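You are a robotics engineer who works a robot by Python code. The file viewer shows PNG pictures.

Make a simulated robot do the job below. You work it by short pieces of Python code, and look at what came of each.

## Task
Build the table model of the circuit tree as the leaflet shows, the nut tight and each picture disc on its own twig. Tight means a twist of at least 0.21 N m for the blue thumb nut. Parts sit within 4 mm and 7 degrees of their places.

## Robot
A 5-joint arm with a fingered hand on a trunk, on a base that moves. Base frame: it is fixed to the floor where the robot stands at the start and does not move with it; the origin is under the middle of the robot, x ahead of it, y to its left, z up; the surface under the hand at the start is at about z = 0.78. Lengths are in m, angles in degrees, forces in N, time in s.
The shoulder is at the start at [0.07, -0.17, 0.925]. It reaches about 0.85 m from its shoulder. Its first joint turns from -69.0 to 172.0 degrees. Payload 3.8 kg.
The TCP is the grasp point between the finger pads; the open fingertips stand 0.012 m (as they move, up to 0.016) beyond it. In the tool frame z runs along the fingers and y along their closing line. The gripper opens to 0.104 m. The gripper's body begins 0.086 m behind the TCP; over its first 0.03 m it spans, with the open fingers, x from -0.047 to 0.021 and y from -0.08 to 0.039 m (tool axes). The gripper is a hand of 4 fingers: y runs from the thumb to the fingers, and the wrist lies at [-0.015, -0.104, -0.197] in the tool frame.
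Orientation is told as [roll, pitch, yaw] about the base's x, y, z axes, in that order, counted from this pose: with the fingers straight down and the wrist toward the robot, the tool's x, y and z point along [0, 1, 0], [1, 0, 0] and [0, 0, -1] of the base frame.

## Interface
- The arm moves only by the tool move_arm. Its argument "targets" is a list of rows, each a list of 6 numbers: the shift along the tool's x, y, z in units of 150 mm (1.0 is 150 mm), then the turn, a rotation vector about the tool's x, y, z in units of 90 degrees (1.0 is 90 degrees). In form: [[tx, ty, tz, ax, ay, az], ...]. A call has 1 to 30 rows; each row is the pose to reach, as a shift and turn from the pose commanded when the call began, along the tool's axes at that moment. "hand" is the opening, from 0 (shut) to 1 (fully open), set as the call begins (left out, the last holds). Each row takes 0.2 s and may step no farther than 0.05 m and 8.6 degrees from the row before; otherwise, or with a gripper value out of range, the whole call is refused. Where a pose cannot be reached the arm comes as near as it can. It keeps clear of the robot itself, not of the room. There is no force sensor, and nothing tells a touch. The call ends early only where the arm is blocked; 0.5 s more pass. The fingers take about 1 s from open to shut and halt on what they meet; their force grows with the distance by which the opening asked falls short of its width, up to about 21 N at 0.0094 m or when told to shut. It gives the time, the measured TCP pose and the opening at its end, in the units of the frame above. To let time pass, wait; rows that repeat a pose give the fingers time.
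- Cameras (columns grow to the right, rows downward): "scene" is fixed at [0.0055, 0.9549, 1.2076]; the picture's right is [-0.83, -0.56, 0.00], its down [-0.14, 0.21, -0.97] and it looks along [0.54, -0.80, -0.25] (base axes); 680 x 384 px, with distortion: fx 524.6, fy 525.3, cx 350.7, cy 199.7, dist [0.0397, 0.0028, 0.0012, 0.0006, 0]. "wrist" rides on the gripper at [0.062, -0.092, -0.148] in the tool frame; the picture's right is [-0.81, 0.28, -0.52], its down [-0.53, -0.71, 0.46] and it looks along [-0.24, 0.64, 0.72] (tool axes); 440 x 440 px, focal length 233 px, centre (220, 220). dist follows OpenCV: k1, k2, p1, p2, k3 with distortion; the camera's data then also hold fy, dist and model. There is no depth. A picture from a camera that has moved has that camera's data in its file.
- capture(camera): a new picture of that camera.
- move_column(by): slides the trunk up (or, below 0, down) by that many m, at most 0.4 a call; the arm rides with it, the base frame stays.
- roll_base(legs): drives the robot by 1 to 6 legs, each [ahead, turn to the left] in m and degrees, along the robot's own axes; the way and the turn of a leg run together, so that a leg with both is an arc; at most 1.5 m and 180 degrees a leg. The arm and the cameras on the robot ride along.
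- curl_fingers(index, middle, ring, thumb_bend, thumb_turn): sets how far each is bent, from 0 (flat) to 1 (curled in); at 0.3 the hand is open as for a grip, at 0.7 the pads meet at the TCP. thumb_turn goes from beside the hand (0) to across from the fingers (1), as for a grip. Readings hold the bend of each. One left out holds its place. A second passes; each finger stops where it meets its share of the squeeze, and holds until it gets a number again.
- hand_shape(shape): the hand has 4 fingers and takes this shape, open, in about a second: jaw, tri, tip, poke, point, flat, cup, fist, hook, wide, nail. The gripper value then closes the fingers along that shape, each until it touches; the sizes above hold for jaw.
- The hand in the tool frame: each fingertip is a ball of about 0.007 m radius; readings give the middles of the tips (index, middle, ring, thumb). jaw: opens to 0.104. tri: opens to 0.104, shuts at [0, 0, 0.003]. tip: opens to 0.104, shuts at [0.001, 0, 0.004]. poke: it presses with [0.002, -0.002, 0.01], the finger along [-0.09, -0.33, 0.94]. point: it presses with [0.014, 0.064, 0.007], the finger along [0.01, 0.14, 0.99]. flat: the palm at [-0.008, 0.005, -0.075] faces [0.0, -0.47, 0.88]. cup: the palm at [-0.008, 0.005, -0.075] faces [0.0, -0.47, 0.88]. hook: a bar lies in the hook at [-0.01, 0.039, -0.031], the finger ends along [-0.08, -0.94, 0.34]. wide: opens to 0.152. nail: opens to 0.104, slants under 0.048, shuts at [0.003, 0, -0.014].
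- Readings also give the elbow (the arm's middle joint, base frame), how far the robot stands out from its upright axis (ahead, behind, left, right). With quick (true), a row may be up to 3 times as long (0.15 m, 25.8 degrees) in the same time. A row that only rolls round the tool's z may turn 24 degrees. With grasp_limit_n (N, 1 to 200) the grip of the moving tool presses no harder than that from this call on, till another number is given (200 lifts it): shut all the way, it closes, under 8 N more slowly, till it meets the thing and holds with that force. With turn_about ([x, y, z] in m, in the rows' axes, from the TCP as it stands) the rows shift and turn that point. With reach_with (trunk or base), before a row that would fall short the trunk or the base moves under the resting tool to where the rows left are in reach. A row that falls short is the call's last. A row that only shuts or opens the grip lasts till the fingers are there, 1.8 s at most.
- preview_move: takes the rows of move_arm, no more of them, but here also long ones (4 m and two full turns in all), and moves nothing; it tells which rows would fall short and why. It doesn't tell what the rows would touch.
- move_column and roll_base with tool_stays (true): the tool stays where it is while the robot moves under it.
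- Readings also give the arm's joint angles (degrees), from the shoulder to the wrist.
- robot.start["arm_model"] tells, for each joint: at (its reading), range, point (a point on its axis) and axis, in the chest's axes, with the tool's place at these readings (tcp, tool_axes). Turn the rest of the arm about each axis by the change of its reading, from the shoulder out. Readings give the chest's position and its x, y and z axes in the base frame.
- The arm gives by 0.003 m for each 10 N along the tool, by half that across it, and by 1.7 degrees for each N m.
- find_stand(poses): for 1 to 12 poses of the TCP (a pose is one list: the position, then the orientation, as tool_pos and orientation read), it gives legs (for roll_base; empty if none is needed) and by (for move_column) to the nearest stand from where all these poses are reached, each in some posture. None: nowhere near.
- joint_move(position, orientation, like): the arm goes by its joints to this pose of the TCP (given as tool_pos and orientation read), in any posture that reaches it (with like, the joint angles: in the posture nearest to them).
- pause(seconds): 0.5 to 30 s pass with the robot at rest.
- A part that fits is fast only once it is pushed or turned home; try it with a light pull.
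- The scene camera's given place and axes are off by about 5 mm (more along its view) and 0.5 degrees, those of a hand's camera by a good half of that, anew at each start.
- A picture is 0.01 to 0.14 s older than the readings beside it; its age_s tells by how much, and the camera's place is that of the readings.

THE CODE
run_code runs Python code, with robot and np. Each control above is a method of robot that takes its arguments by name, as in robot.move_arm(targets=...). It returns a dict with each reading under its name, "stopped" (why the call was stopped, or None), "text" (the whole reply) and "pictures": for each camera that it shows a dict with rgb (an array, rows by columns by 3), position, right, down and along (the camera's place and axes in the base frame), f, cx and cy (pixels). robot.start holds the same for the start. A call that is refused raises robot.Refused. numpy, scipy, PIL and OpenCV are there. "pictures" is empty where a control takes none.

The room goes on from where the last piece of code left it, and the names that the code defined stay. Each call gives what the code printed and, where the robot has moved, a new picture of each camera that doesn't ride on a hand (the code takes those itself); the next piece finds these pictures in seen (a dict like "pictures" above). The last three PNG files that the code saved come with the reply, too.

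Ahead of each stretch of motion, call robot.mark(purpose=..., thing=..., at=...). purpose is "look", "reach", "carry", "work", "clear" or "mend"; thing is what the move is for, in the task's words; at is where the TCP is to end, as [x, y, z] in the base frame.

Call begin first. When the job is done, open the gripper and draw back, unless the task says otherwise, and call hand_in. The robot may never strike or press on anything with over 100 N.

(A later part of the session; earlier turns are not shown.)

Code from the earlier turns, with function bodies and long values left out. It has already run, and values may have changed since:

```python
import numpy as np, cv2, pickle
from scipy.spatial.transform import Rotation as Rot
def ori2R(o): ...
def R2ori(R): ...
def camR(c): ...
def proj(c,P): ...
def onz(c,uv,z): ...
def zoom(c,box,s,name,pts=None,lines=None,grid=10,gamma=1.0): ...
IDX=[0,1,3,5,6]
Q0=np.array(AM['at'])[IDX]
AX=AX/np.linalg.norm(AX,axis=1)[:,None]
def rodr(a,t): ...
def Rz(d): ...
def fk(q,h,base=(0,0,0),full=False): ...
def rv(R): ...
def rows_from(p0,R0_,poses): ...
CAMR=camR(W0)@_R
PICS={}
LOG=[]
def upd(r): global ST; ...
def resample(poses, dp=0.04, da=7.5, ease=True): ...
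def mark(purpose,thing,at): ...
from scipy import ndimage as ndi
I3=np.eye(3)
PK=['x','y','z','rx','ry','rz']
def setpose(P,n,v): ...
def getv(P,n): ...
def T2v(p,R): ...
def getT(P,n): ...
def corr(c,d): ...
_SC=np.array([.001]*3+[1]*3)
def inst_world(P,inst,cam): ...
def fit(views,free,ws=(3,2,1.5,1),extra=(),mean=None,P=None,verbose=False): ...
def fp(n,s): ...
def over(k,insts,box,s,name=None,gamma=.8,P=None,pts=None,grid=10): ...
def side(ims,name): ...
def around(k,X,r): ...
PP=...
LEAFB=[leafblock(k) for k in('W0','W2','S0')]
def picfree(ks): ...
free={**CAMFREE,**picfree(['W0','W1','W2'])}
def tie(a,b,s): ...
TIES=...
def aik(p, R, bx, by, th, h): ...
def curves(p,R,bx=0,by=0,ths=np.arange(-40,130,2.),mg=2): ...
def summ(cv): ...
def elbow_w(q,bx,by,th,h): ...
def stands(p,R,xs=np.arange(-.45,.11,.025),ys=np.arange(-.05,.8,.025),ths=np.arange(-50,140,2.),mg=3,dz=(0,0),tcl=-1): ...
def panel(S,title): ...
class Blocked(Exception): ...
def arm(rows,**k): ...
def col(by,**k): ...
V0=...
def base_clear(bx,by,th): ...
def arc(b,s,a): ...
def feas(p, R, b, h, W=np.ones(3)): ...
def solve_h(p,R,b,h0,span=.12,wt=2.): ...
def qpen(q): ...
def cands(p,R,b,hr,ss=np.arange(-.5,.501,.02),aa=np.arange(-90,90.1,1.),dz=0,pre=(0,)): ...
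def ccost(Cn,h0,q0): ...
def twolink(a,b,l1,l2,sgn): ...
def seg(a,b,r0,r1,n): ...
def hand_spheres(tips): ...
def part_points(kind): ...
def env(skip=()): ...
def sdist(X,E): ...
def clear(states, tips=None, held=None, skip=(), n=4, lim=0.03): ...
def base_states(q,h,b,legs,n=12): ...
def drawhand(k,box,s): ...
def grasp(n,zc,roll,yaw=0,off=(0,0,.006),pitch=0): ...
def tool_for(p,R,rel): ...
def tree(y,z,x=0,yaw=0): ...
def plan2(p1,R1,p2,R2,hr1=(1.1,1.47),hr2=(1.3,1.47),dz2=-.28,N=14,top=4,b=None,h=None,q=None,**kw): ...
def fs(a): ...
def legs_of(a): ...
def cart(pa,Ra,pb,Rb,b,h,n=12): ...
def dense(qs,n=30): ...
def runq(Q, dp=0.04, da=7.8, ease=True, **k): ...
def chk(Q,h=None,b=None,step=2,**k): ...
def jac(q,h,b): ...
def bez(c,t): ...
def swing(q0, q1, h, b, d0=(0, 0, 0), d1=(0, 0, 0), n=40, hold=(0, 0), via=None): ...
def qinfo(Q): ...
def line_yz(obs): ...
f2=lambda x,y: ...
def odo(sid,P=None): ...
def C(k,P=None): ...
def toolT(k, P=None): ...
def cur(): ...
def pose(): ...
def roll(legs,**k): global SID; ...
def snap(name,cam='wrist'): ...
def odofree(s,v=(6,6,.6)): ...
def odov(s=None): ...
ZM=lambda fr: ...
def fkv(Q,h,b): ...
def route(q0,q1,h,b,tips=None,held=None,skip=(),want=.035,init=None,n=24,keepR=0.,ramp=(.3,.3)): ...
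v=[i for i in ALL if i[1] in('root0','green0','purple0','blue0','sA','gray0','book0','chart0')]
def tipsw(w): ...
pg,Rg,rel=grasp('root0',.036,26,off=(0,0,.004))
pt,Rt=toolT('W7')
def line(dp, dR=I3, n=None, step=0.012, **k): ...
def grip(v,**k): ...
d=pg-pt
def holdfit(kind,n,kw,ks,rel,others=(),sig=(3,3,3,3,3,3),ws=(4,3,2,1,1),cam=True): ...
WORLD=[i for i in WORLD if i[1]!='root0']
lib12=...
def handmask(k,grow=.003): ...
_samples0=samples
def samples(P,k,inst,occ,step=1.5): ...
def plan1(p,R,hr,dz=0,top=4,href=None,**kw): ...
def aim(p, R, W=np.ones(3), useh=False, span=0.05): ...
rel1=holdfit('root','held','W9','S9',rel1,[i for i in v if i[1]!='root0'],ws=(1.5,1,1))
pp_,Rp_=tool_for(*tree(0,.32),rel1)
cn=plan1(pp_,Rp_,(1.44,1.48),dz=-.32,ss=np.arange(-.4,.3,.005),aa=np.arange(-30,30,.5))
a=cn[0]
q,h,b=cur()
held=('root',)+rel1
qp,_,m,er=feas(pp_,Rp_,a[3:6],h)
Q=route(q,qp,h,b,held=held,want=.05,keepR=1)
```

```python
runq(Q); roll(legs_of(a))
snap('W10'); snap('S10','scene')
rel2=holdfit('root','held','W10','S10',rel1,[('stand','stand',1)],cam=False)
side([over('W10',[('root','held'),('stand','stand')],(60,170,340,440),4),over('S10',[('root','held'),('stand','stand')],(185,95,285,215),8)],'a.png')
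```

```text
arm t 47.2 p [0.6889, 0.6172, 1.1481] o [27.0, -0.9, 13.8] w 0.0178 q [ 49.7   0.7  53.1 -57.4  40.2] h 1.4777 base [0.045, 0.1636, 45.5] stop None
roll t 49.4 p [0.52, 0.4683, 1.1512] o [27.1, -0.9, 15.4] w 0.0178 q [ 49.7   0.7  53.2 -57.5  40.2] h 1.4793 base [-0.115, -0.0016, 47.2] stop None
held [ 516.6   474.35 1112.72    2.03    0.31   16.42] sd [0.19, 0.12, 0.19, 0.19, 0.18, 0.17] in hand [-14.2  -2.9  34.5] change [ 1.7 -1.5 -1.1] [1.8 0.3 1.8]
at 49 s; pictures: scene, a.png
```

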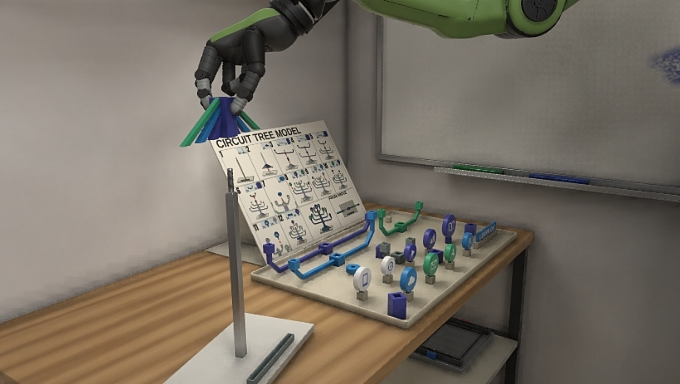

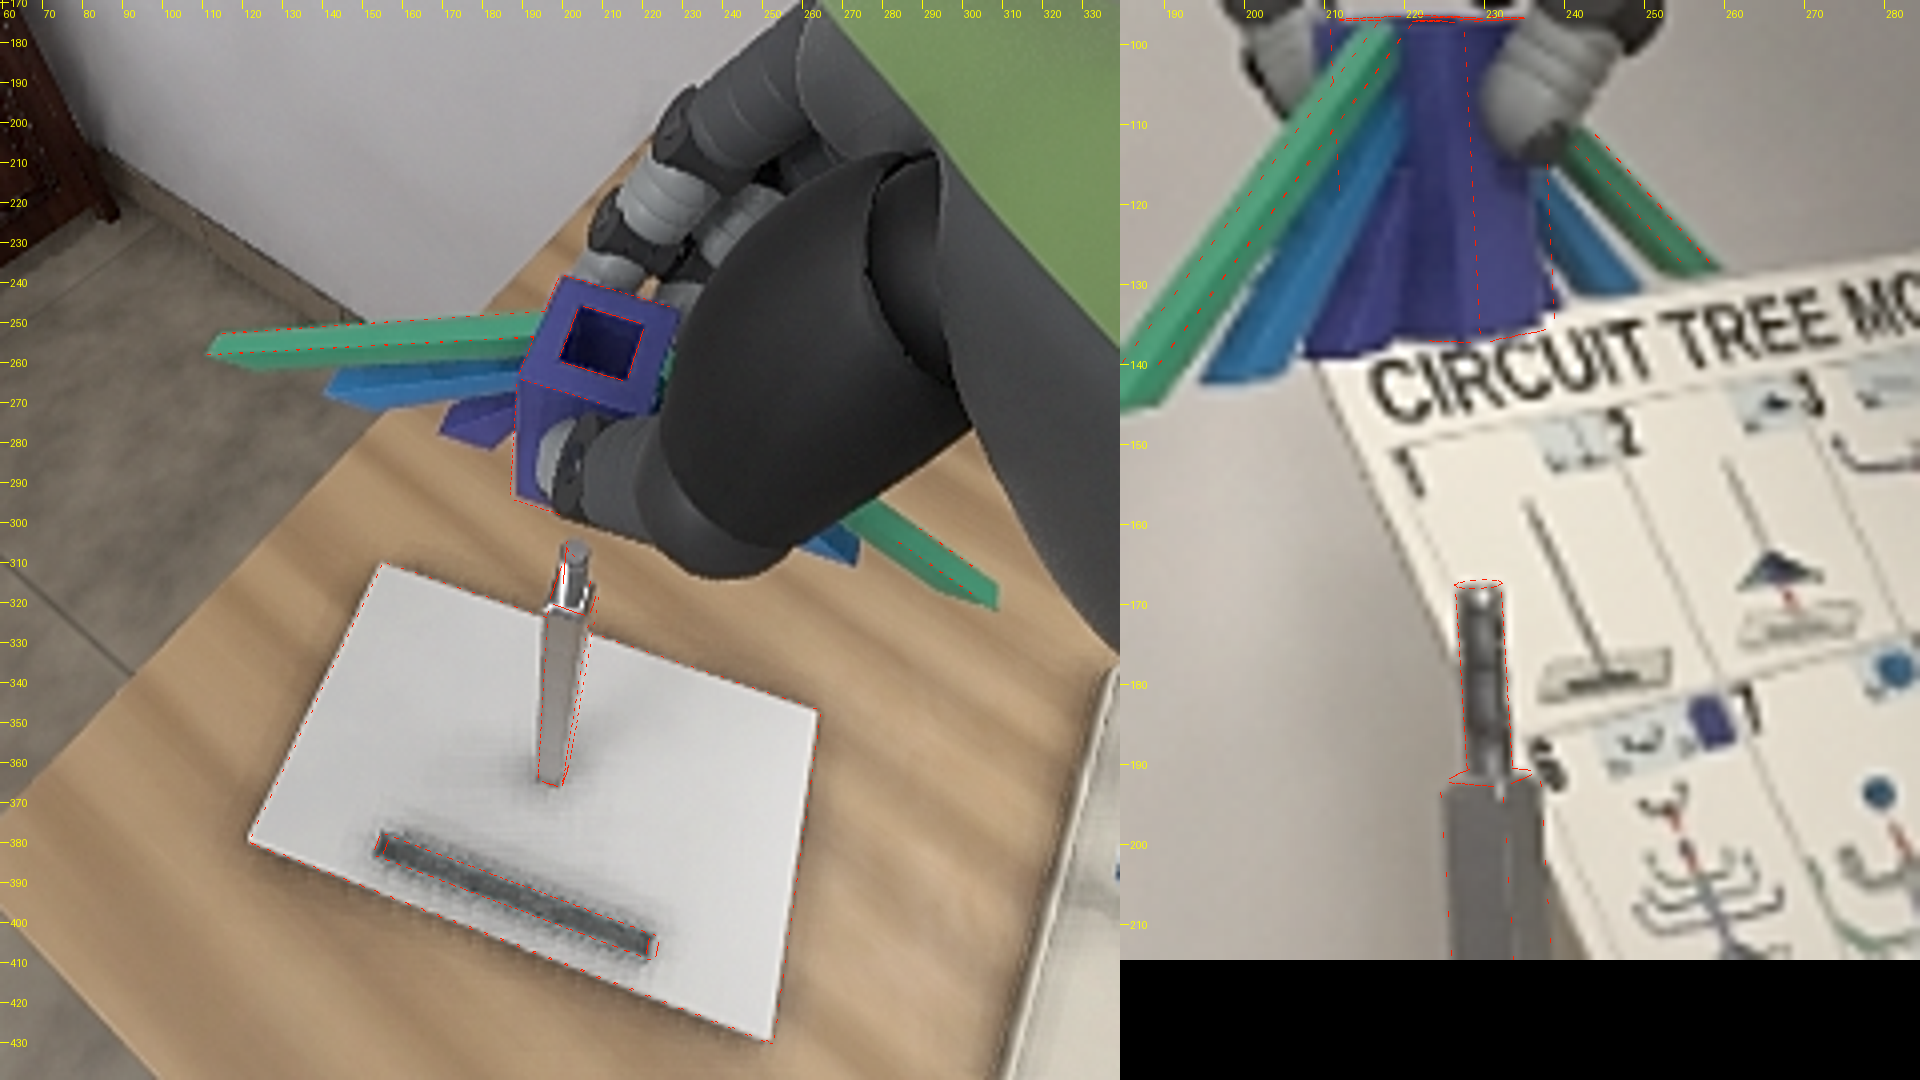

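```python
for k in list(PP):
    if k.startswith('odo'): PP[k]=0.
setpose(PP,'held9',T2v(toolT('W9')[0]+toolT('W9')[1]@rel1[0],toolT('W9')[1]@rel1[1])); setpose(PP,'held10',T2v(toolT('W10')[0]+toolT('W10')[1]@rel1[0],toolT('W10')[1]@rel1[1]))
V0['W10']=[('root','held10'),('stand','stand')]; V0['S10']=[('root','held10'),('stand','stand')]
V0['W9']=[('root','held9')]+[i for i in v if i[1]!='root0']; V0['S9']=[('root','held9')]
free.update(picfree(['W9','W10'])); free.update(fp('held9',[3]*6)); free.update(fp('held10',[3]*6)); free['stand.z']=3; free['plate.x']=2
def relblock(pairs,s=(.15,.15)):
    def b(P):
        r=[]
        for k,n in pairs:
            p,R=toolT(k,P); a,A=getT(P,n); r.append((R.T@(a-p),R.T@A))
        return np.concatenate([np.r_[(x[0]-r[0][0])*1000/s[0],np.degrees(rv(r[0][1].T@x[1]))/s[1]] for x in r[1:]])
    return b
XB=[relblock([('W9','held9'),('W10','held10')],(.3,.3))]
sg=fit(V0,free,ws=(2.5,1.5,1,1),extra=LEAFB+TIES+XB,mean=ZM(free))
for n in ['held10','stand','cam_wrist','cam_scene']+['pic_W%d'%i for i in(0,1,2,3,4,6,7,9,10)]: print(n,getv(PP,n).round(2),[round(float(sg.get(n+'.'+a,0)),2) for a in PK] if n[0]!='p' else '')
print({k:round(PP[k],1) for k in PP if k.split('.')[0] in('root','post','plate','stud','slot','a','b','floor')})
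side([over('W10',V0['W10'],(165,230,245,340),9),over('S10',V0['S10'],(185,95,285,215),8)],'a.png')
```

```text
held10 [ 517.86  474.27 1111.36    0.63   -0.12   15.2 ] [0.47, 0.43, 0.43, 0.15, 0.21, 0.15]
stand [514.64 472.8  793.5    0.     0.    15.09] [0.46, 0.44, 0.38, 0.0, 0.0, 0.07]
cam_wrist [ 3.54  0.53  3.92 -0.05  0.01  0.17] [0.26, 0.29, 0.34, 0.03, 0.03, 0.04]
cam_scene [ 3.51 -0.03  2.32 -0.45  0.15  0.25] [0.79, 0.68, 0.86, 0.03, 0.04, 0.03]
pic_W0 [-0.36 -0.65  0.15  0.05 -0.02  0.02] 
pic_W1 [-0.32  0.66  0.59 -0.01 -0.02  0.01] 
pic_W2 [ 0.46  0.8  -0.12 -0.03  0.01 -0.07] 
pic_W3 [-0.63  0.07 -0.36  0.07  0.04  0.01] 
pic_W4 [ 0.89 -0.3   0.01 -0.    0.01  0.05] 
pic_W6 [ 0.08 -0.37  0.33  0.02  0.    0.01] 
pic_W7 [0.93 0.32 0.77 0.   0.01 0.  ] 
pic_W9 [-0.49  0.1  -0.8  -0.03 -0.02  0.01] 
pic_W10 [-0.34 -0.61 -0.34 -0.07 -0.01 -0.02] 
{'a': 11.9, 'b': 6.3, 'root.h': 50.3, 'root.z0': 50.8, 'root.y1': 87.5, 'root.z1': 2.8, 'root.w': 6.0, 'root.t': 0.0, 'post.h': 244.1, 'post.a': 5.9, 'stud.h': 32.7, 'stud.r': 3.6, 'plate.x': -0.3, 'plate.t': 9.9, 'plate.a': 64.8, 'plate.b': 119.9, 'slot.x': -50.7, 'slot.a': 4.1, 'slot.ai': 4.0, 'slot.h': 12.2, 'slot.b': 63.2, 'slot.bi': 61.9, 'floor': 783.9}
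at 49 s; pictures: a.png
```

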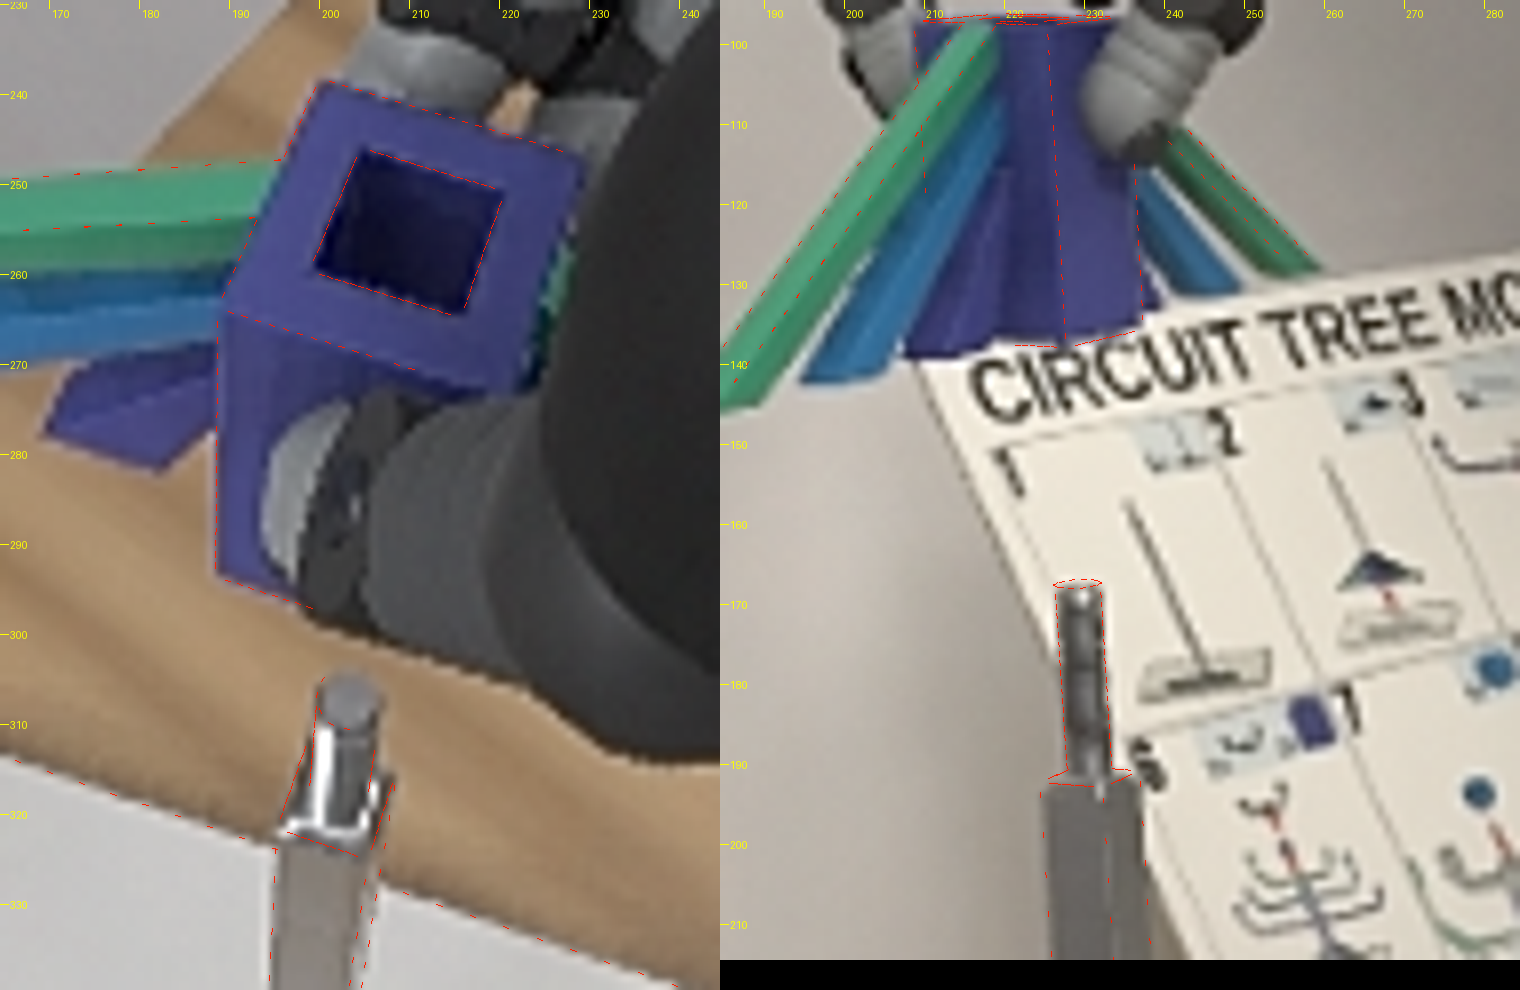

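```python
lib13 = r'''
def delta_q(pa,Ra,pb,Rb,W=np.ones(3),useh=False,span=.04):
    # joints that move a held part from pose a to pose b (its origin exactly)
    q,h,b=cur(); pf,Rf=fk(q,h,b); pt,Rt=pose(); lever=pa-pt; q00=aik(pf,Rf,*b,h)[0]; dR=Rb@Ra.T; R2=dR@Rf; R1=R2
    if useh: h=solve_h(pf+(pb-pa)+lever-dR@lever,R2,b,h,span)[0]
    for _ in range(3):
        p2=pf+(pb-pa)+lever-(R1@Rf.T)@lever; qq,R1,m,er=feas(p2,R2,b,h,W)
    return qq+(q-q00),h,m,np.degrees(rv(R1@R2.T))
def shift(n,pb,Rb,W=np.ones(3),dp=.012,**k):
    pa,Ra=getT(PP,n); q1,h,m,er=delta_q(pa,Ra,pb,Rb,W); print('shift',((pb-pa)*1000).round(1),np.degrees(rv(Rb@Ra.T)).round(1),'left',er.round(2),'margin',round(m))
    return runq(dense([cur()[0],q1],10),dp=dp,da=4,ease=False,**k)
def inhand(k,n):
    p,R=toolT(k); a,A=getT(PP,n); return R.T@(a-p),R.T@A
NP=[10]
def both():
    NP[0]+=1; w,s='W%d'%NP[0],'S%d'%NP[0]; snap(w); snap(s,'scene'); return w,s
def treerel(n):
    p,R=getT(PP,'stand'); a,A=getT(PP,n); return T2v(R.T@(a-p),R.T@A).round(2)
'''
open('lib13.py','w').write(lib13); exec(lib13)
PP['root.t']=0.01; rel2=inhand('W10','held10')
pa,Ra=getT(PP,'held10'); pb,Rb=tree(0,0); pb[2]=pa[2]
shift('held10',pb,Rb)
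pt,Rt=pose(); print('expected part',pt+Rt@rel2[0],pb)
col(tree(0,.244-.014)[0][2]-pa[2])
w,s=both(); rel3=holdfit('root','held',w,s,rel2,[('stand','stand')],ws=(2,1.5,1,1)); print(treerel('held'))
side([over(w,[('root','held'),('stand','stand')],(150,210,260,340),7),over(s,[('root','held'),('stand','stand')],(185,135,285,235),8)],'a.png')
```

```text
shift [-3.2 -1.5  0. ] [-0.6 -0.  -0.1] left [0.26 0.28 0.36] margin 24
arm t 50.0 p [0.5171, 0.4697, 1.15] o [26.9, -0.6, 15.4] w 0.0178 q [ 49.3   0.6  54.2 -58.6  40.3] h 1.4797 base [-0.115, -0.0015, 47.2] stop None
expected part [0.5153 0.4714 1.1109] [0.5146 0.4728 1.1114]
col t 51.6 p [0.5178, 0.4687, 1.062] o [26.8, -0.5, 15.4] w 0.0175 q [ 49.4   0.6  54.2 -58.8  40.3] h 1.3911 base [-0.115, -0.0015, 47.2] stop None
held [ 514.87  472.79 1022.57   -0.02    0.77   15.02] sd [0.19, 0.16, 0.19, 0.18, 0.18, 0.15] in hand [-16.2  -2.   35.9] change [-0.4 -0.3  0.1] [-0.5  0.3 -0.2]
[  0.22  -0.07 229.07  -0.02   0.77  -0.07]
at 52 s; pictures: scene, a.png
```

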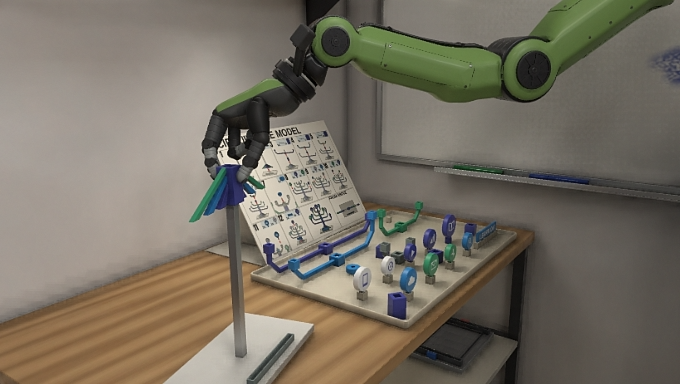

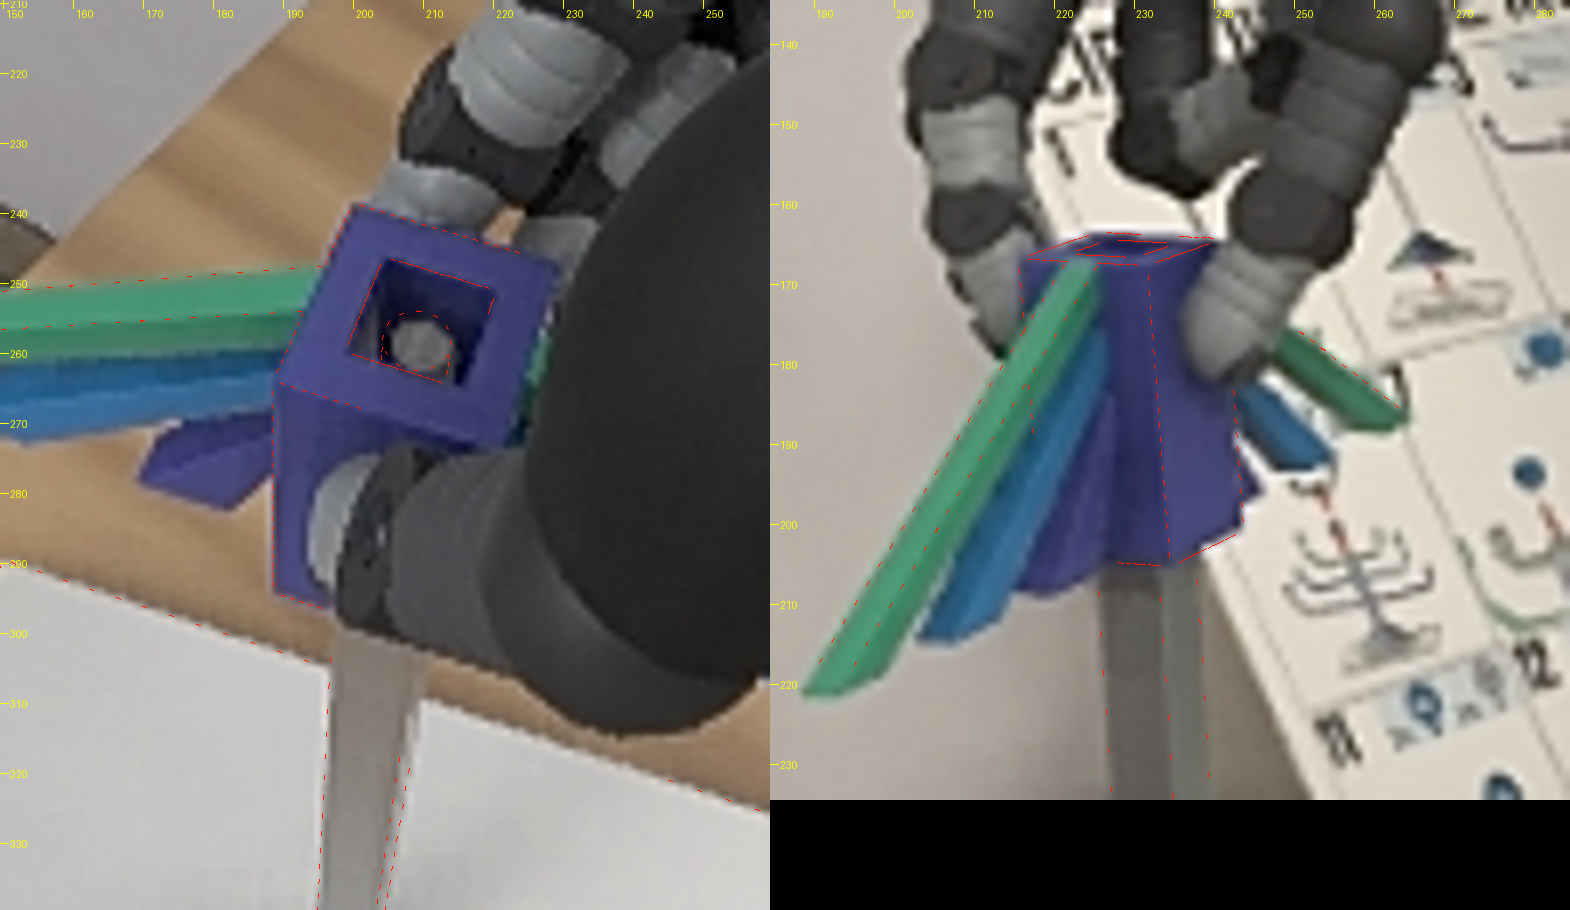

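```python
q,h,b=cur(); print(clear([(q,h-d,b) for d in np.linspace(0,.229,12)],lim=.05,n=6))
col(-.045)
w,s=both(); rel3=holdfit('root','held',w,s,rel3,[('stand','stand')],ws=(2,1.5,1,1)); tr=treerel('held'); print(tr)
ims=[over(w,[('root','held'),('stand','stand')],(150,210,260,340),5)]
if abs(tr[2]-184)<2.5:
    col(-(tr[2]-.3)/1000)
    w,s=both(); rel3=holdfit('root','held',w,s,rel3,[('stand','stand')],ws=(2,1.5,1,1)); print(treerel('held'))
    ims+=[over(w,[('root','held'),('stand','stand')],(100,150,320,370),3),over(s,[('root','held'),('stand','stand')],(190,280,290,384),6)]
side(ims,'a.png')
```

```text
[('index-stand', 2.3, '2/11'), ('middle-stand', 3.2, '1/11'), ('thumb-stand', 4.2, '2/11'), ('palm-stand', 18.4, '6/11'), ('ring-stand', 27.5, '2/11'), ('middle-table', 38.1, '11/11')]
col t 52.7 p [0.5174, 0.4694, 1.0179] o [26.9, -0.5, 15.5] w 0.0174 q [ 49.3   0.5  54.4 -58.7  40.3] h 1.3471 base [-0.115, -0.0015, 47.2] stop None
held [515.09 472.86 978.22  -0.01  -0.23  15.11] sd [0.18, 0.13, 0.21, 0.2, 0.19, 0.16] in hand [-16.3  -1.9  35.9] change [-0.1  0.1 -0.1] [-0.  -0.9  0.1]
[  0.45  -0.07 184.72  -0.01  -0.23   0.01]
col t 55.4 p [0.5168, 0.4691, 0.834] o [26.9, -0.5, 15.4] w 0.0177 q [ 49.3   0.6  54.6 -59.   40.3] h 1.1629 base [-0.115, -0.0015, 47.2] stop None
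held [514.8  473.06 794.36   0.24  -0.07  15.35] sd [0.16, 0.15, 0.22, 0.22, 0.2, 0.17] in hand [-16.   -2.2  35.5] change [ 0.3 -0.3 -0.4] [0.3 0.1 0.2]
[ 0.22  0.21  0.86  0.24 -0.07  0.25]
at 55 s; pictures: scene, a.png
```

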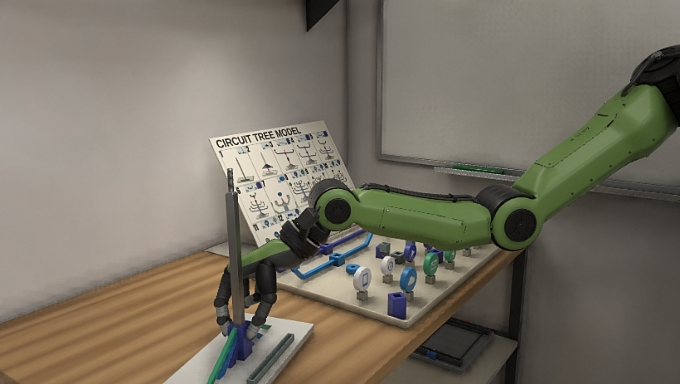

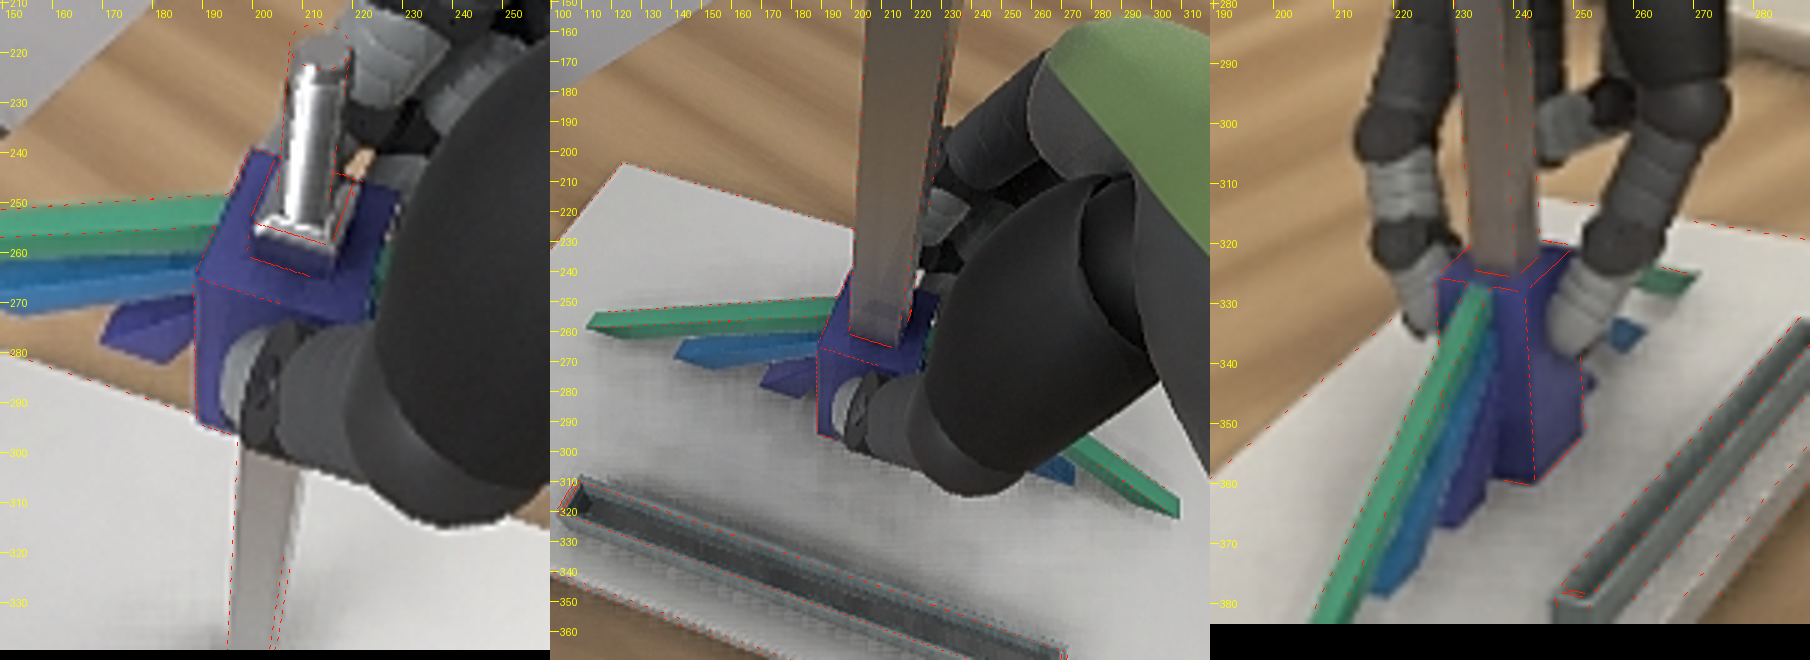

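```python
mark('clear','root piece',pose()[0]+[0,0,.25])
grip(.43)
def seat(kind,n,z,yaw=0,y=0,x=0):
    setpose(PP,n,T2v(*tree(y,z,x,yaw))); WORLD.append((kind,n))
seat('root','rootT',0)
for yaw in(0,90):
    pg,Rg,rel=grasp('sT',.027,26,yaw=yaw,off=(0,0,.004)); pp_,Rp_=tool_for(*tree(0,.32),rel); print('yaw',yaw)
    out=plan2(pg,Rg,pp_,Rp_,hr1=(1.0,1.42),hr2=(1.38,1.485),dz2=-.27,top=4,h=1.38)
```

```text
arm t 56.8 p [0.5177, 0.4686, 0.8331] o [26.9, -0.5, 15.5] w 0.0448 q [ 49.3   0.5  54.2 -58.6  40.3] h 1.1624 base [-0.115, -0.0015, 47.2] stop None
   tips [[0.0097, 0.0295, 0.0037], [-0.0086, 0.0299, 0.0041], [-0.0003, -0.0308, 0.0038]]
yaw 0
11.6 leg 0/0.00/43 at (-0.11 -0.00 90) h1.31 q[-35, 46, 111, -92, 160] -> leg 0/0.00/-41 at (-0.11 -0.00 49) h1.42 q[52, 3, 61, -69, 41]
14.7 leg 0/0.00/52 at (-0.11 -0.00 99) h1.36 q[-41, 44, 100, -82, 170] -> leg 0/0.00/-50 at (-0.11 -0.00 49) h1.42 q[52, 3, 61, -69, 41]
16.5 leg 0/0.04/37 at (-0.10 0.03 84) h1.26 q[-36, 49, 124, -101, 158] -> leg 0/-0.04/-35 at (-0.11 -0.00 49) h1.42 q[52, 3, 61, -69, 42]
16.8 leg 0/0.00/34 at (-0.11 -0.00 81) h1.23 q[-24, 47, 123, -106, 146] -> leg 0/0.00/-32 at (-0.11 -0.00 49) h1.42 q[52, 3, 61, -69, 41]
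yaw 90
13.9 leg 0/0.08/32 at (-0.08 0.07 79) h1.38 q[-47, 52, 86, 5, 89] -> leg 0/0.04/24 at (-0.08 0.11 103) h1.46 q[-51, 85, 30, 82, 100]
14.1 leg 0/0.16/26 at (-0.04 0.14 73) h1.38 q[-51, 48, 92, 6, 81] -> leg 0/-0.12/35 at (-0.03 0.02 108) h1.46 q[-49, 87, 34, 75, 106]
14.9 leg 0/0.04/36 at (-0.10 0.03 83) h1.38 q[-44, 52, 81, 7, 92] -> leg 0/0.14/17 at (-0.10 0.17 100) h1.46 q[-53, 83, 27, 87, 95]
16.2 leg 0/0.16/17 at (-0.03 0.13 64) h1.31 q[-53, 61, 110, -6, 87] -> leg 0/-0.12/45 at (-0.03 0.01 109) h1.47 q[-42, 84, 32, 75, 106]
at 57 s; pictures: scene
```

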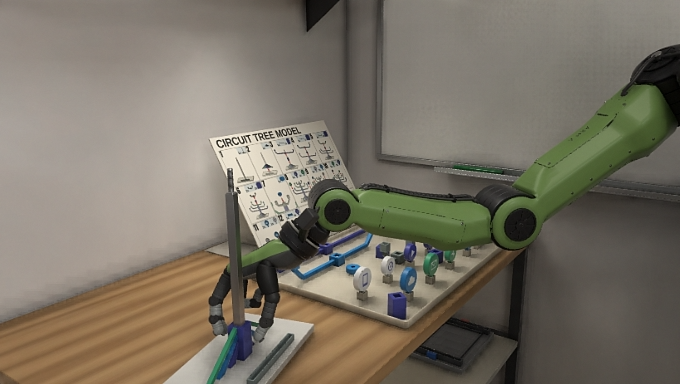

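```python
PP['sT.rz']+=90
pg,Rg,rel=grasp('sT',.027,26,off=(0,0,.004)); pp_,Rp_=tool_for(*tree(0,.31),rel)
out=plan2(pg,Rg,pp_,Rp_,hr1=(1.0,1.42),hr2=(1.42,1.485),dz2=-.27,top=4,h=1.38)
a=out[0][1]; q,h,b=cur(); h1=a[6]+.06
print(clear([(a[7:],a[6]+d,a[3:6]) for d in np.linspace(0,.06,7)],lim=.05,n=8))
print(clear([(q,x,b) for x in np.linspace(h,h1,8)],lim=.05),clear(base_states(q,h1,b,legs_of(a)),lim=.05))
```

```text
7.8 leg 0/0.00/40 at (-0.11 -0.00 87) h1.38 q[-43, 53, 77, 8, 96] -> leg 0/0.00/-38 at (-0.11 -0.00 49) h1.44 q[50, 3, 58, -64, 42]
8.1 leg 0/0.04/36 at (-0.10 0.03 83) h1.38 q[-44, 52, 81, 7, 92] -> leg 0/-0.02/-35 at (-0.11 0.02 48) h1.46 q[46, 2, 63, -65, 41]
8.6 leg 0/0.08/32 at (-0.08 0.07 79) h1.38 q[-47, 52, 86, 5, 89] -> leg 0/-0.08/-29 at (-0.11 -0.00 50) h1.44 q[49, 4, 60, -65, 42]
8.8 leg 0/0.12/29 at (-0.06 0.10 76) h1.38 q[-49, 50, 89, 6, 85] -> leg 0/-0.06/-30 at (-0.09 0.05 46) h1.48 q[38, 1, 73, -67, 40]
[('middle-rim', 7.2, '0/6'), ('index-sT', 11.0, '0/6'), ('middle-sT', 11.4, '0/6'), ('thumb-sT', 11.4, '0/6'), ('thumb-rim', 13.4, '0/6'), ('index-rim', 14.8, '0/6'), ('ring-phone0', 15.9, '0/6'), ('middle-tray', 16.5, '0/6')]
[('index-rootT', 9.1, '0/7'), ('middle-rootT', 9.7, '0/7'), ('ring-rootT', 12.6, '0/7'), ('thumb-rootT', 13.2, '0/7')] [('middle-stand', 34.9, '0/11'), ('thumb-stand', 39.1, '0/11'), ('index-stand', 41.3, '0/11'), ('ring-stand', 41.7, '1/11')]
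at 57 s; pictures: none, as the robot has not moved
```

```python
lib14 = r'''
def _frames(q,b):
    R=Rz(b[2]); out=[R]
    for i in range(5): R=R@rodr(AX[i],np.radians(q[i]-Q0[i])); out.append(R)
    return np.hstack(out)
KD=np.zeros(18)
def calib():
    global KD
    A=[];y=[]
    for l in LOG:
        if l['stopped']: continue
        q=np.array(l['joint angles'])[IDX]; b=l['robot x, y, heading']; A.append(_frames(q,b)); y.append(np.array(l['tool_pos'])-fk(q,l['chest position'][2],b)[0])
    A=np.vstack(A); y=np.concatenate(y); KD=np.linalg.solve(A.T@A+np.eye(18)*.5,A.T@y); return (y.std()*1000).round(2),((y-A@KD).std()*1000).round(2)
def kerr(q,b): return _frames(q,b)@KD
def goal(p,R,b,h=None,h0=None,W=np.ones(3),span=.12):
    # posture for a true TCP pose; with h0 the trunk is free
    d=np.zeros(3)
    for _ in range(2):
        if h0 is not None: h=solve_h(p-d,R,b,h0,span)[0]
        q,R1,m,er=feas(p-d,R,b,h,W); d=kerr(q,b)
    return q,h,m,er
def runq(Q,dp=.04,da=7.8,ease=True,absolute=False,**k):
    q,h,b=cur(); Q=[q]+list(Q); P=[fk(x,h,b) for x in Q]; P=[(p+kerr(x,b),R) for (p,R),x in zip(P,Q)]; P0=P[0]
    if absolute:
        pt,Rt=pose(); P0=((pt*2+P0[0])/3,Rot.from_rotvec(rv(Rt@P0[1].T)*.7).as_matrix()@P0[1])
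    rs=resample(P,dp,da,ease)
    while len(rs):
        part,rs=rs[:30],rs[30:]; rows=rows_from(*P0,part); t=robot.preview_move(targets=rows)['text']
        if not t.startswith('every'): raise Blocked('preview: '+t[:400])
        r=arm(rows,**k); P0=part[-1]
        if 'out of reach' in r['text']: raise Blocked('fell short')
    return r
def need(cl,lim,what=''):
    print(what,cl)
    if cl and cl[0][1]<lim: raise Blocked('too close: %s'%cl)
def near(X,r=.16): return [i for i in WORLD if np.linalg.norm(getT(PP,i[1])[0][:2]-X[:2])<r+(.15 if i[0] in('purple','blue','green','stand') else 0)]
def pinpoint(w,n,ws=(2.5,1.5,1,1),s=None,r=.13):
    # where part n is, seen from the hand in picture w
    vv=near(getT(PP,n)[0],r); pf=picfree([w]); fr={**pf,**fp(n,[1,1,.3,0,0,2])}
    views={w:vv}
    sg=fit(views,fr,ws=ws,mean={k:0 for k in pf}); print(n,getv(PP,n).round(1),'pic',getv(PP,'pic_'+w).round(2)); return vv
'''
open('lib14.py','w').write(lib14); exec(lib14)
print(calib(),(KD*1000).round(1))
pg,Rg,rel=grasp('sT',.029,26,off=(0,0,.004))
col(h1-cur()[1])
mark('reach','tall spacer',pg)
roll(legs_of(a))
q,h,b=cur(); qg,hs,m,er=goal(pg,Rg,b,h0=h-.06); print(qg,hs,m,er)
Q=route(q,qg,h,b,want=.05); need(chk(Q,lim=.06),15,qinfo(Q))
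runq(Q,absolute=True)
w,s=both(); vv=pinpoint(w,'sT'); pg,Rg,rel=grasp('sT',.029,26,off=(0,0,.004)); pt,Rt=toolT(w); print('err',(pg-pt)*1000,np.degrees(rv(Rg@Rt.T)))
over(w,vv,(100,200,300,380),5,'a.png')
```

```text
(np.float64(1.46), np.float64(1.12)) [-0.4 -0.2 -1.1  2.  -0.2  1.7 -1.7 -0.2 -1.1 -0.3  0.  -0.5  0.5  0.2  0.7  0.6  0.5  0.7]
col t 60.7 p [0.5183, 0.4691, 1.1091] o [26.8, -0.5, 15.4] w 0.0448 q [ 49.3   0.6  54.1 -58.5  40.3] h 1.4387 base [-0.115, -0.0015, 47.2] stop None
roll t 63.1 p [0.0733, 0.7647, 1.1106] o [26.7, -0.4, 55.5] w 0.0448 q [ 49.4   0.6  54.2 -58.8  39.9] h 1.4387 base [-0.1098, 0.0031, 86.9] stop None
[-42.9959  52.5411  77.2675   7.7515  95.5627] 1.3837000000000002 23.00414004430759 0.022715668973192316
margin [23.0, 24.0, 53.0, 57.0, 76.0] jump 1.6 [('middle-sT', 38.6, '30/30'), ('thumb-sT', 40.6, '29/30'), ('thumb-cloud0', 44.9, '30/30'), ('ring-phone0', 45.9, '30/30')]
arm t 68.1 p [0.3913, 0.2275, 0.8713] o [26.0, -0.3, 50.9] w 0.0448 q [-42.6  52.1  77.2   7.6  95.1] h 1.4387 base [-0.1098, 0.0031, 86.9] stop None
sT [391.6 231.1 784.    0.    0.   50.9] pic [ 0.3  -0.19  0.22 -0.04 -0.03 -0.02]
err [  4.0079  -0.9329 -54.0965] [-0.1438  0.2243  0.2231]
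at 68 s; pictures: scene, a.png
```

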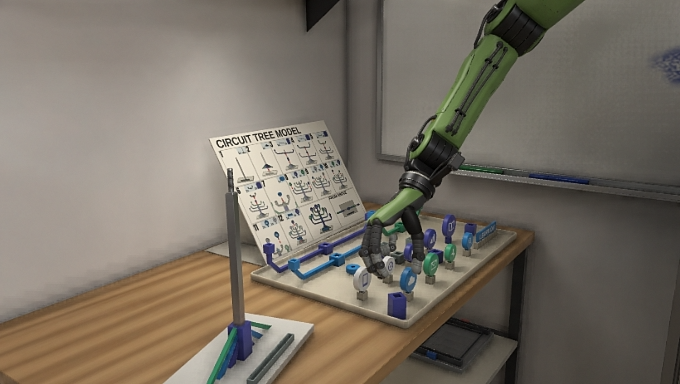

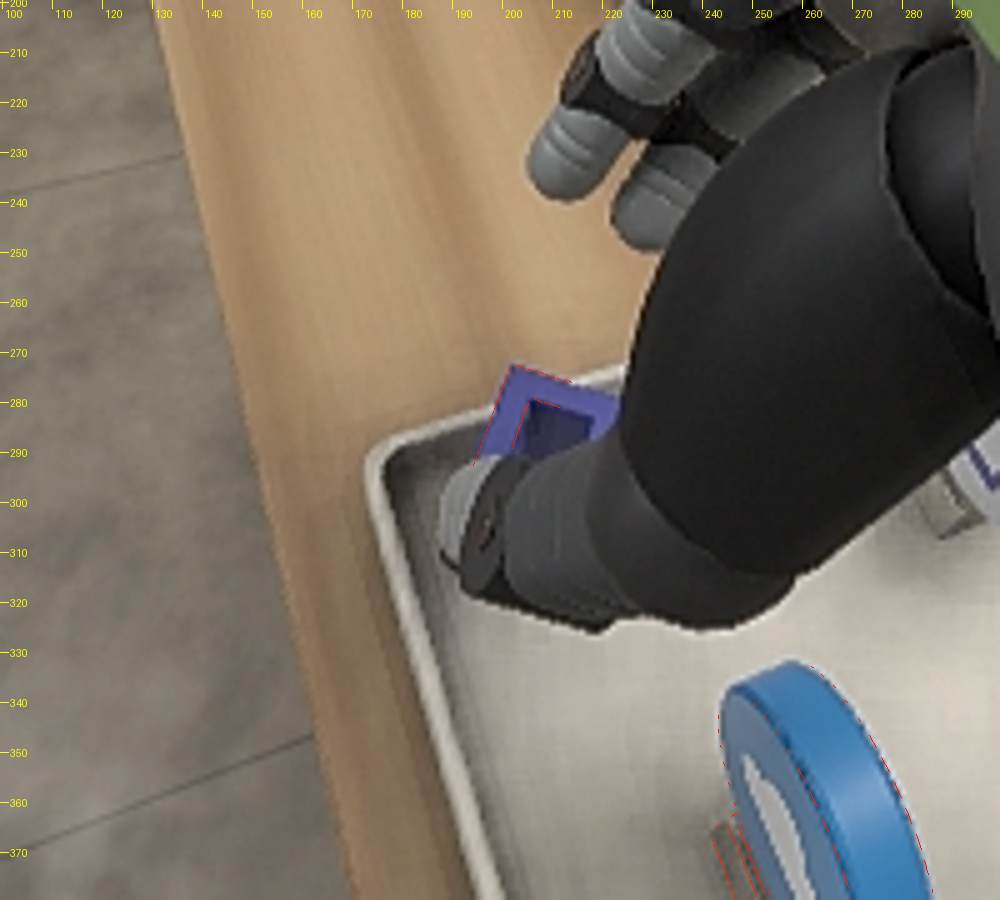

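```python
L=[];LR=[]
for k,c in PICS.items():
    if c['cam']=='wrist':
        R=ori2R(c['st']['orientation']); L.append(R.T@(c['position']-c['st']['tool_pos'])); LR.append(np.degrees(rv((camR(c)@R)@CAMR.T))); print(k,(L[-1]*1000).round(1),LR[-1].round(2))
r=robot.capture(camera='wrist'); print(r['text'],r['pictures']['wrist']['position'],PICS[w]['position'])
```

```text
W0 [  60.   -93.5 -149.9] [0. 0. 0.]
W1 [  61.8  -93.  -149.1] [-0.07 -0.04 -0.04]
W2 [  62.5  -92.3 -148.5] [ 0.08 -0.03 -0.08]
W3 [  63.3  -92.5 -148.9] [ 0.13 -0.08 -0.03]
W4 [  64.1  -94.6 -146.8] [-0.15 -0.18  0.03]
W5 [  63.9  -94.5 -146.9] [-0.14 -0.09 -0.03]
W6 [  62.7  -93.2 -147.4] [ 0.05 -0.07  0.04]
W7 [  62.5  -93.4 -149.8] [0.03 0.01 0.01]
W8 [  60.5  -93.8 -148. ] [-0.12 -0.09  0.12]
W9 [  59.9  -93.4 -148.3] [-0.07 -0.02 -0.04]
W10 [  62.7  -93.4 -146.8] [-0.13 -0.09 -0.01]
W11 [  61.4  -94.1 -148.5] [ 0.07  0.07 -0.1 ]
W12 [  61.   -93.8 -148.6] [ 0.04 -0.02 -0.14]
W13 [  61.1  -92.  -147.7] [ 0.11  0.04 -0.05]
W14 [  64.1  -92.6 -147.3] [ 0.05 -0.2  -0.11]
taken [0.3378 0.1506 1.0313] [0.3378 0.1506 1.0313]
at 68 s; pictures: none, as the robot has not moved
```

```python
CAMP=np.mean(L,0); CAMR=Rot.from_rotvec(np.radians(np.mean(LR,0))).as_matrix()@CAMR; print(CAMP)
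lib15 = r'''
def pose():
    if 'fused' not in ST:
        c=robot.capture(camera='wrist')['pictures']['wrist']; R=camR(c).T@CAMR; p=c['position']-R@CAMP; R2=ori2R(ST['orientation'])
        R=Rot.from_rotvec(rv(R2@R.T)*.4).as_matrix()@R; ST['fused']=(.75*p+.25*np.array(ST['tool_pos']),R)
    return ST['fused'][0].copy(),ST['fused'][1].copy()
def calib():
    global KD
    A=[];y=[]
    for l in LOG:
        if l['stopped']: continue
        q=np.array(l['joint angles'])[IDX]; b=l['robot x, y, heading']; w=1.5 if 'fused' in l else 1
        A.append(_frames(q,b)*w); y.append(((l['fused'][0] if 'fused' in l else np.array(l['tool_pos']))-fk(q,l['chest position'][2],b)[0])*w)
    A=np.vstack(A); y=np.concatenate(y); KD=np.linalg.solve(A.T@A+np.eye(18)*1.,A.T@y); return (y.std()*1000).round(2),((y-A@KD).std()*1000).round(2)
def centre(pt,Rt,pg,Rg,tol=(1.5,2.5)):
    # sideways correction above a grasp, only if it is needed; gives the way down
    e=pg-pt; xh=np.cross(Rg[:,1],[0,0,1.]); ex,ey=abs(e@xh)*1000,abs(e[:2]@Rg[:2,1])*1000; print('off along x %.1f, along closing %.1f, down %.1f'%(ex,ey,-e[2]*1000),np.degrees(rv(Rg@Rt.T)).round(1))
    if ex>tol[0] or ey>tol[1]:
        q1,h,m,er=delta_q(pt,Rt,np.r_[pg[:2],pt[2]],Rg); p0=pose()[0]; runq(dense([cur()[0],q1],10),dp=.012,da=4,ease=False); pt=pt+(pose()[0]-p0); print('  now',((pg-pt)*1000).round(1),er.round(1))
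    return pg[2]-pt[2]
def take(n,kind,dz,rel,thing,to,lift=.06,**k):
    global WORLD
    col(dz); grip(0,**k); WORLD=[i for i in WORLD if i[1]!=n]; mark('carry',thing,to); col(min(lift,1.484-cur()[1]))
    w,s=both(); vv=near(pose()[0],.12); r=holdfit(kind,'held',w,s,rel,vv)
    X=getT(PP,'held')[0]; side([over(w,[(kind,'held')],(150,205,270,335),5),over(s,[(kind,'held')],around(s,X+[0,0,.015],36),9)],'a.png'); return r
'''
open('lib15.py','w').write(lib15); exec(lib15)
pt,Rt=toolT(w); print(pt,pose()[0]); dz=centre(pt,Rt,pg,Rg)
rel1=take('sT','spT',dz,rel,'tall spacer',tool_for(*tree(0,.05),rel)[0],lift=.09)
```

```text
[ 0.0621 -0.0933 -0.1482]
[0.3907 0.2292 0.8713] [0.3906 0.2287 0.8713]
off along x 1.2, along closing 2.0, down 54.7 [-0.1  0.2  0.2]
col t 69.4 p [0.391, 0.2281, 0.8173] o [26.0, -0.4, 50.9] w 0.0448 q [-42.5  52.1  77.    7.7  95. ] h 1.3847 base [-0.1098, 0.0031, 86.9] stop None
arm t 71.7 p [0.391, 0.2279, 0.8171] o [26.0, -0.4, 50.8] w 0.0 q [-42.5  52.   77.    7.7  95. ] h 1.3847 base [-0.1098, 0.0031, 86.9] stop None
   tips [[0.0096, 0.0016, 0.004], [-0.0096, 0.0021, 0.003], [0.0006, -0.0037, 0.0014]]
col t 73.5 p [0.3905, 0.2295, 0.9061] o [26.0, -0.3, 50.9] w 0.0 q [-42.7  52.2  77.2   7.6  95.2] h 1.4735 base [-0.1098, 0.0031, 86.9] stop None
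held [390.21 229.99 873.51  -1.67  -0.77  51.56] sd [0.67, 0.75, 0.38, 1.4, 1.03, 1.36] in hand [-12.7   0.2  29.4] change [ 0.1  0.2 -0.7] [-1.8 -0.6  0.8]
at 73 s; pictures: scene, a.png
```

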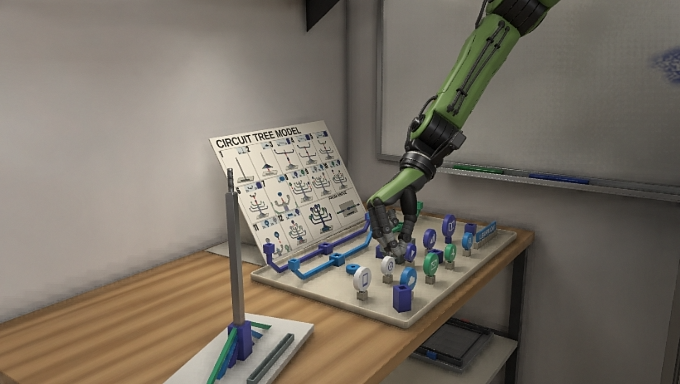

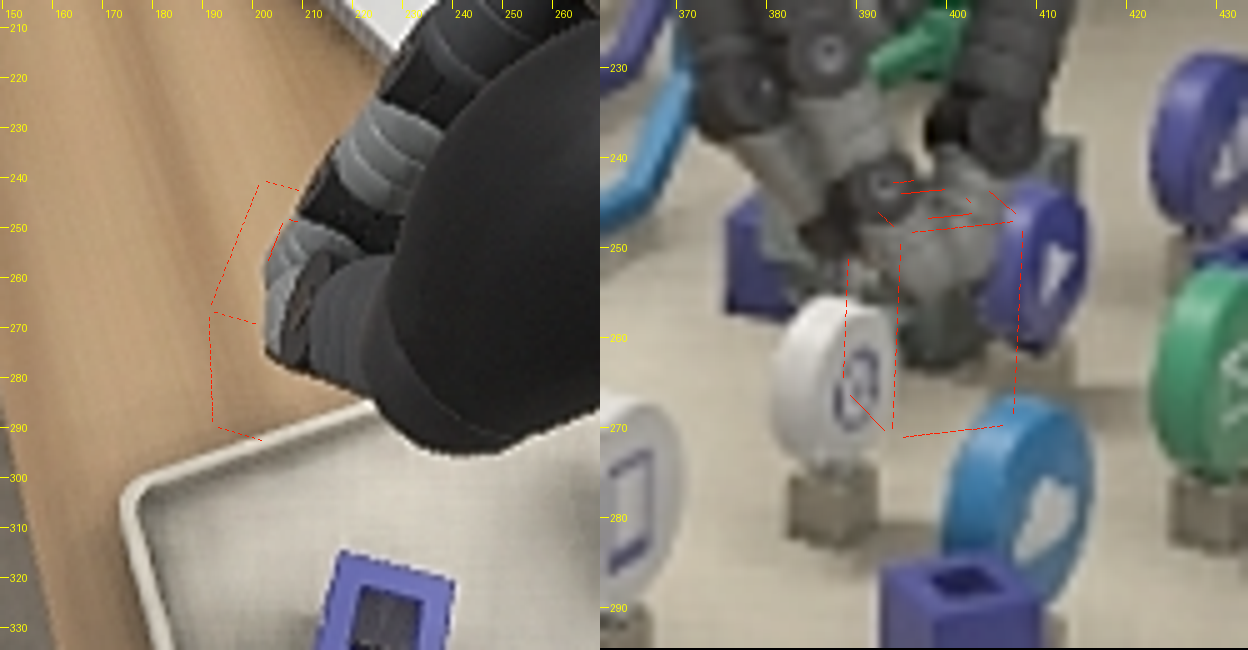

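```python
w,s='W15','S15'; old=getv(PP,'sT'); setpose(PP,'sTold',old)
p=onz(C(s),(365+(965-600)/9-.5,223+580/9-.5),.825); print(p)
setpose(PP,'sT',[p[0]*1000,p[1]*1000,784,0,0,50]); WORLD.append(('spT','sT'))
vv=near(p,.13)
sg=fit({w:vv,s:vv},{**fp('sT',[4,4,.1,0,0,10]),**picfree([w])},ws=(4,3,2,1,1),mean={k:0 for k in picfree([w])}); print(getv(PP,'sT'),old,getv(PP,'cloud0'))
pt,Rt=toolT('W14'); print('moved in tool axes',Rt.T@(getv(PP,'sT')-old)[:3])
side([over(w,vv,(170,270,310,410),5),over('S14',[('spT','sTold')],(375,275,425,325),10),over(s,vv,(375,265,425,325),10)],'a.png')
im=over('W14',[('spT','sTold')],(180,260,240,320),12); 
side([im,zoom(PICS['W8'],(180,230,240,310),9,None,gamma=.8)],'b.png')
for l in LOG[-4:]: print(l['time_s'],l['bend'],l['fingertips'])
```

```text
[0.3938 0.1956 0.825 ]
[396.2348 193.7939 783.9961   0.       0.      54.3398] [391.5601 231.1472 783.9644   0.       0.      50.935 ] [407.184  158.6195 823.6124   0.       0.      -1.1578]
moved in tool axes [-24.4422 -25.9763 -12.039 ]
68.1 [0.53, 0.53, 0.95, 0.52, 1.0] [[0.0097, 0.0295, 0.0037], [-0.0086, 0.0299, 0.0041], [-0.0254, -0.0065, -0.0549], [-0.0003, -0.0308, 0.0038]]
69.4 [0.53, 0.53, 0.95, 0.52, 1.0] [[0.0097, 0.0295, 0.0037], [-0.0086, 0.0299, 0.0041], [-0.0254, -0.0065, -0.0549], [-0.0003, -0.0308, 0.0038]]
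71.7 [0.71, 0.71, 0.97, 0.7, 1.0] [[0.0096, 0.0016, 0.004], [-0.0096, 0.0021, 0.003], [-0.0255, -0.0073, -0.0579], [0.0006, -0.0037, 0.0014]]
73.5 [0.7, 0.72, 1.0, 0.72, 1.0] [[0.0024, 0.0054, 0.0045], [-0.009, -0.0012, 0.0026], [-0.0256, -0.0045, -0.0659], [-0.0005, -0.0021, 0.0017]]
at 73 s; pictures: a.png, b.png
```

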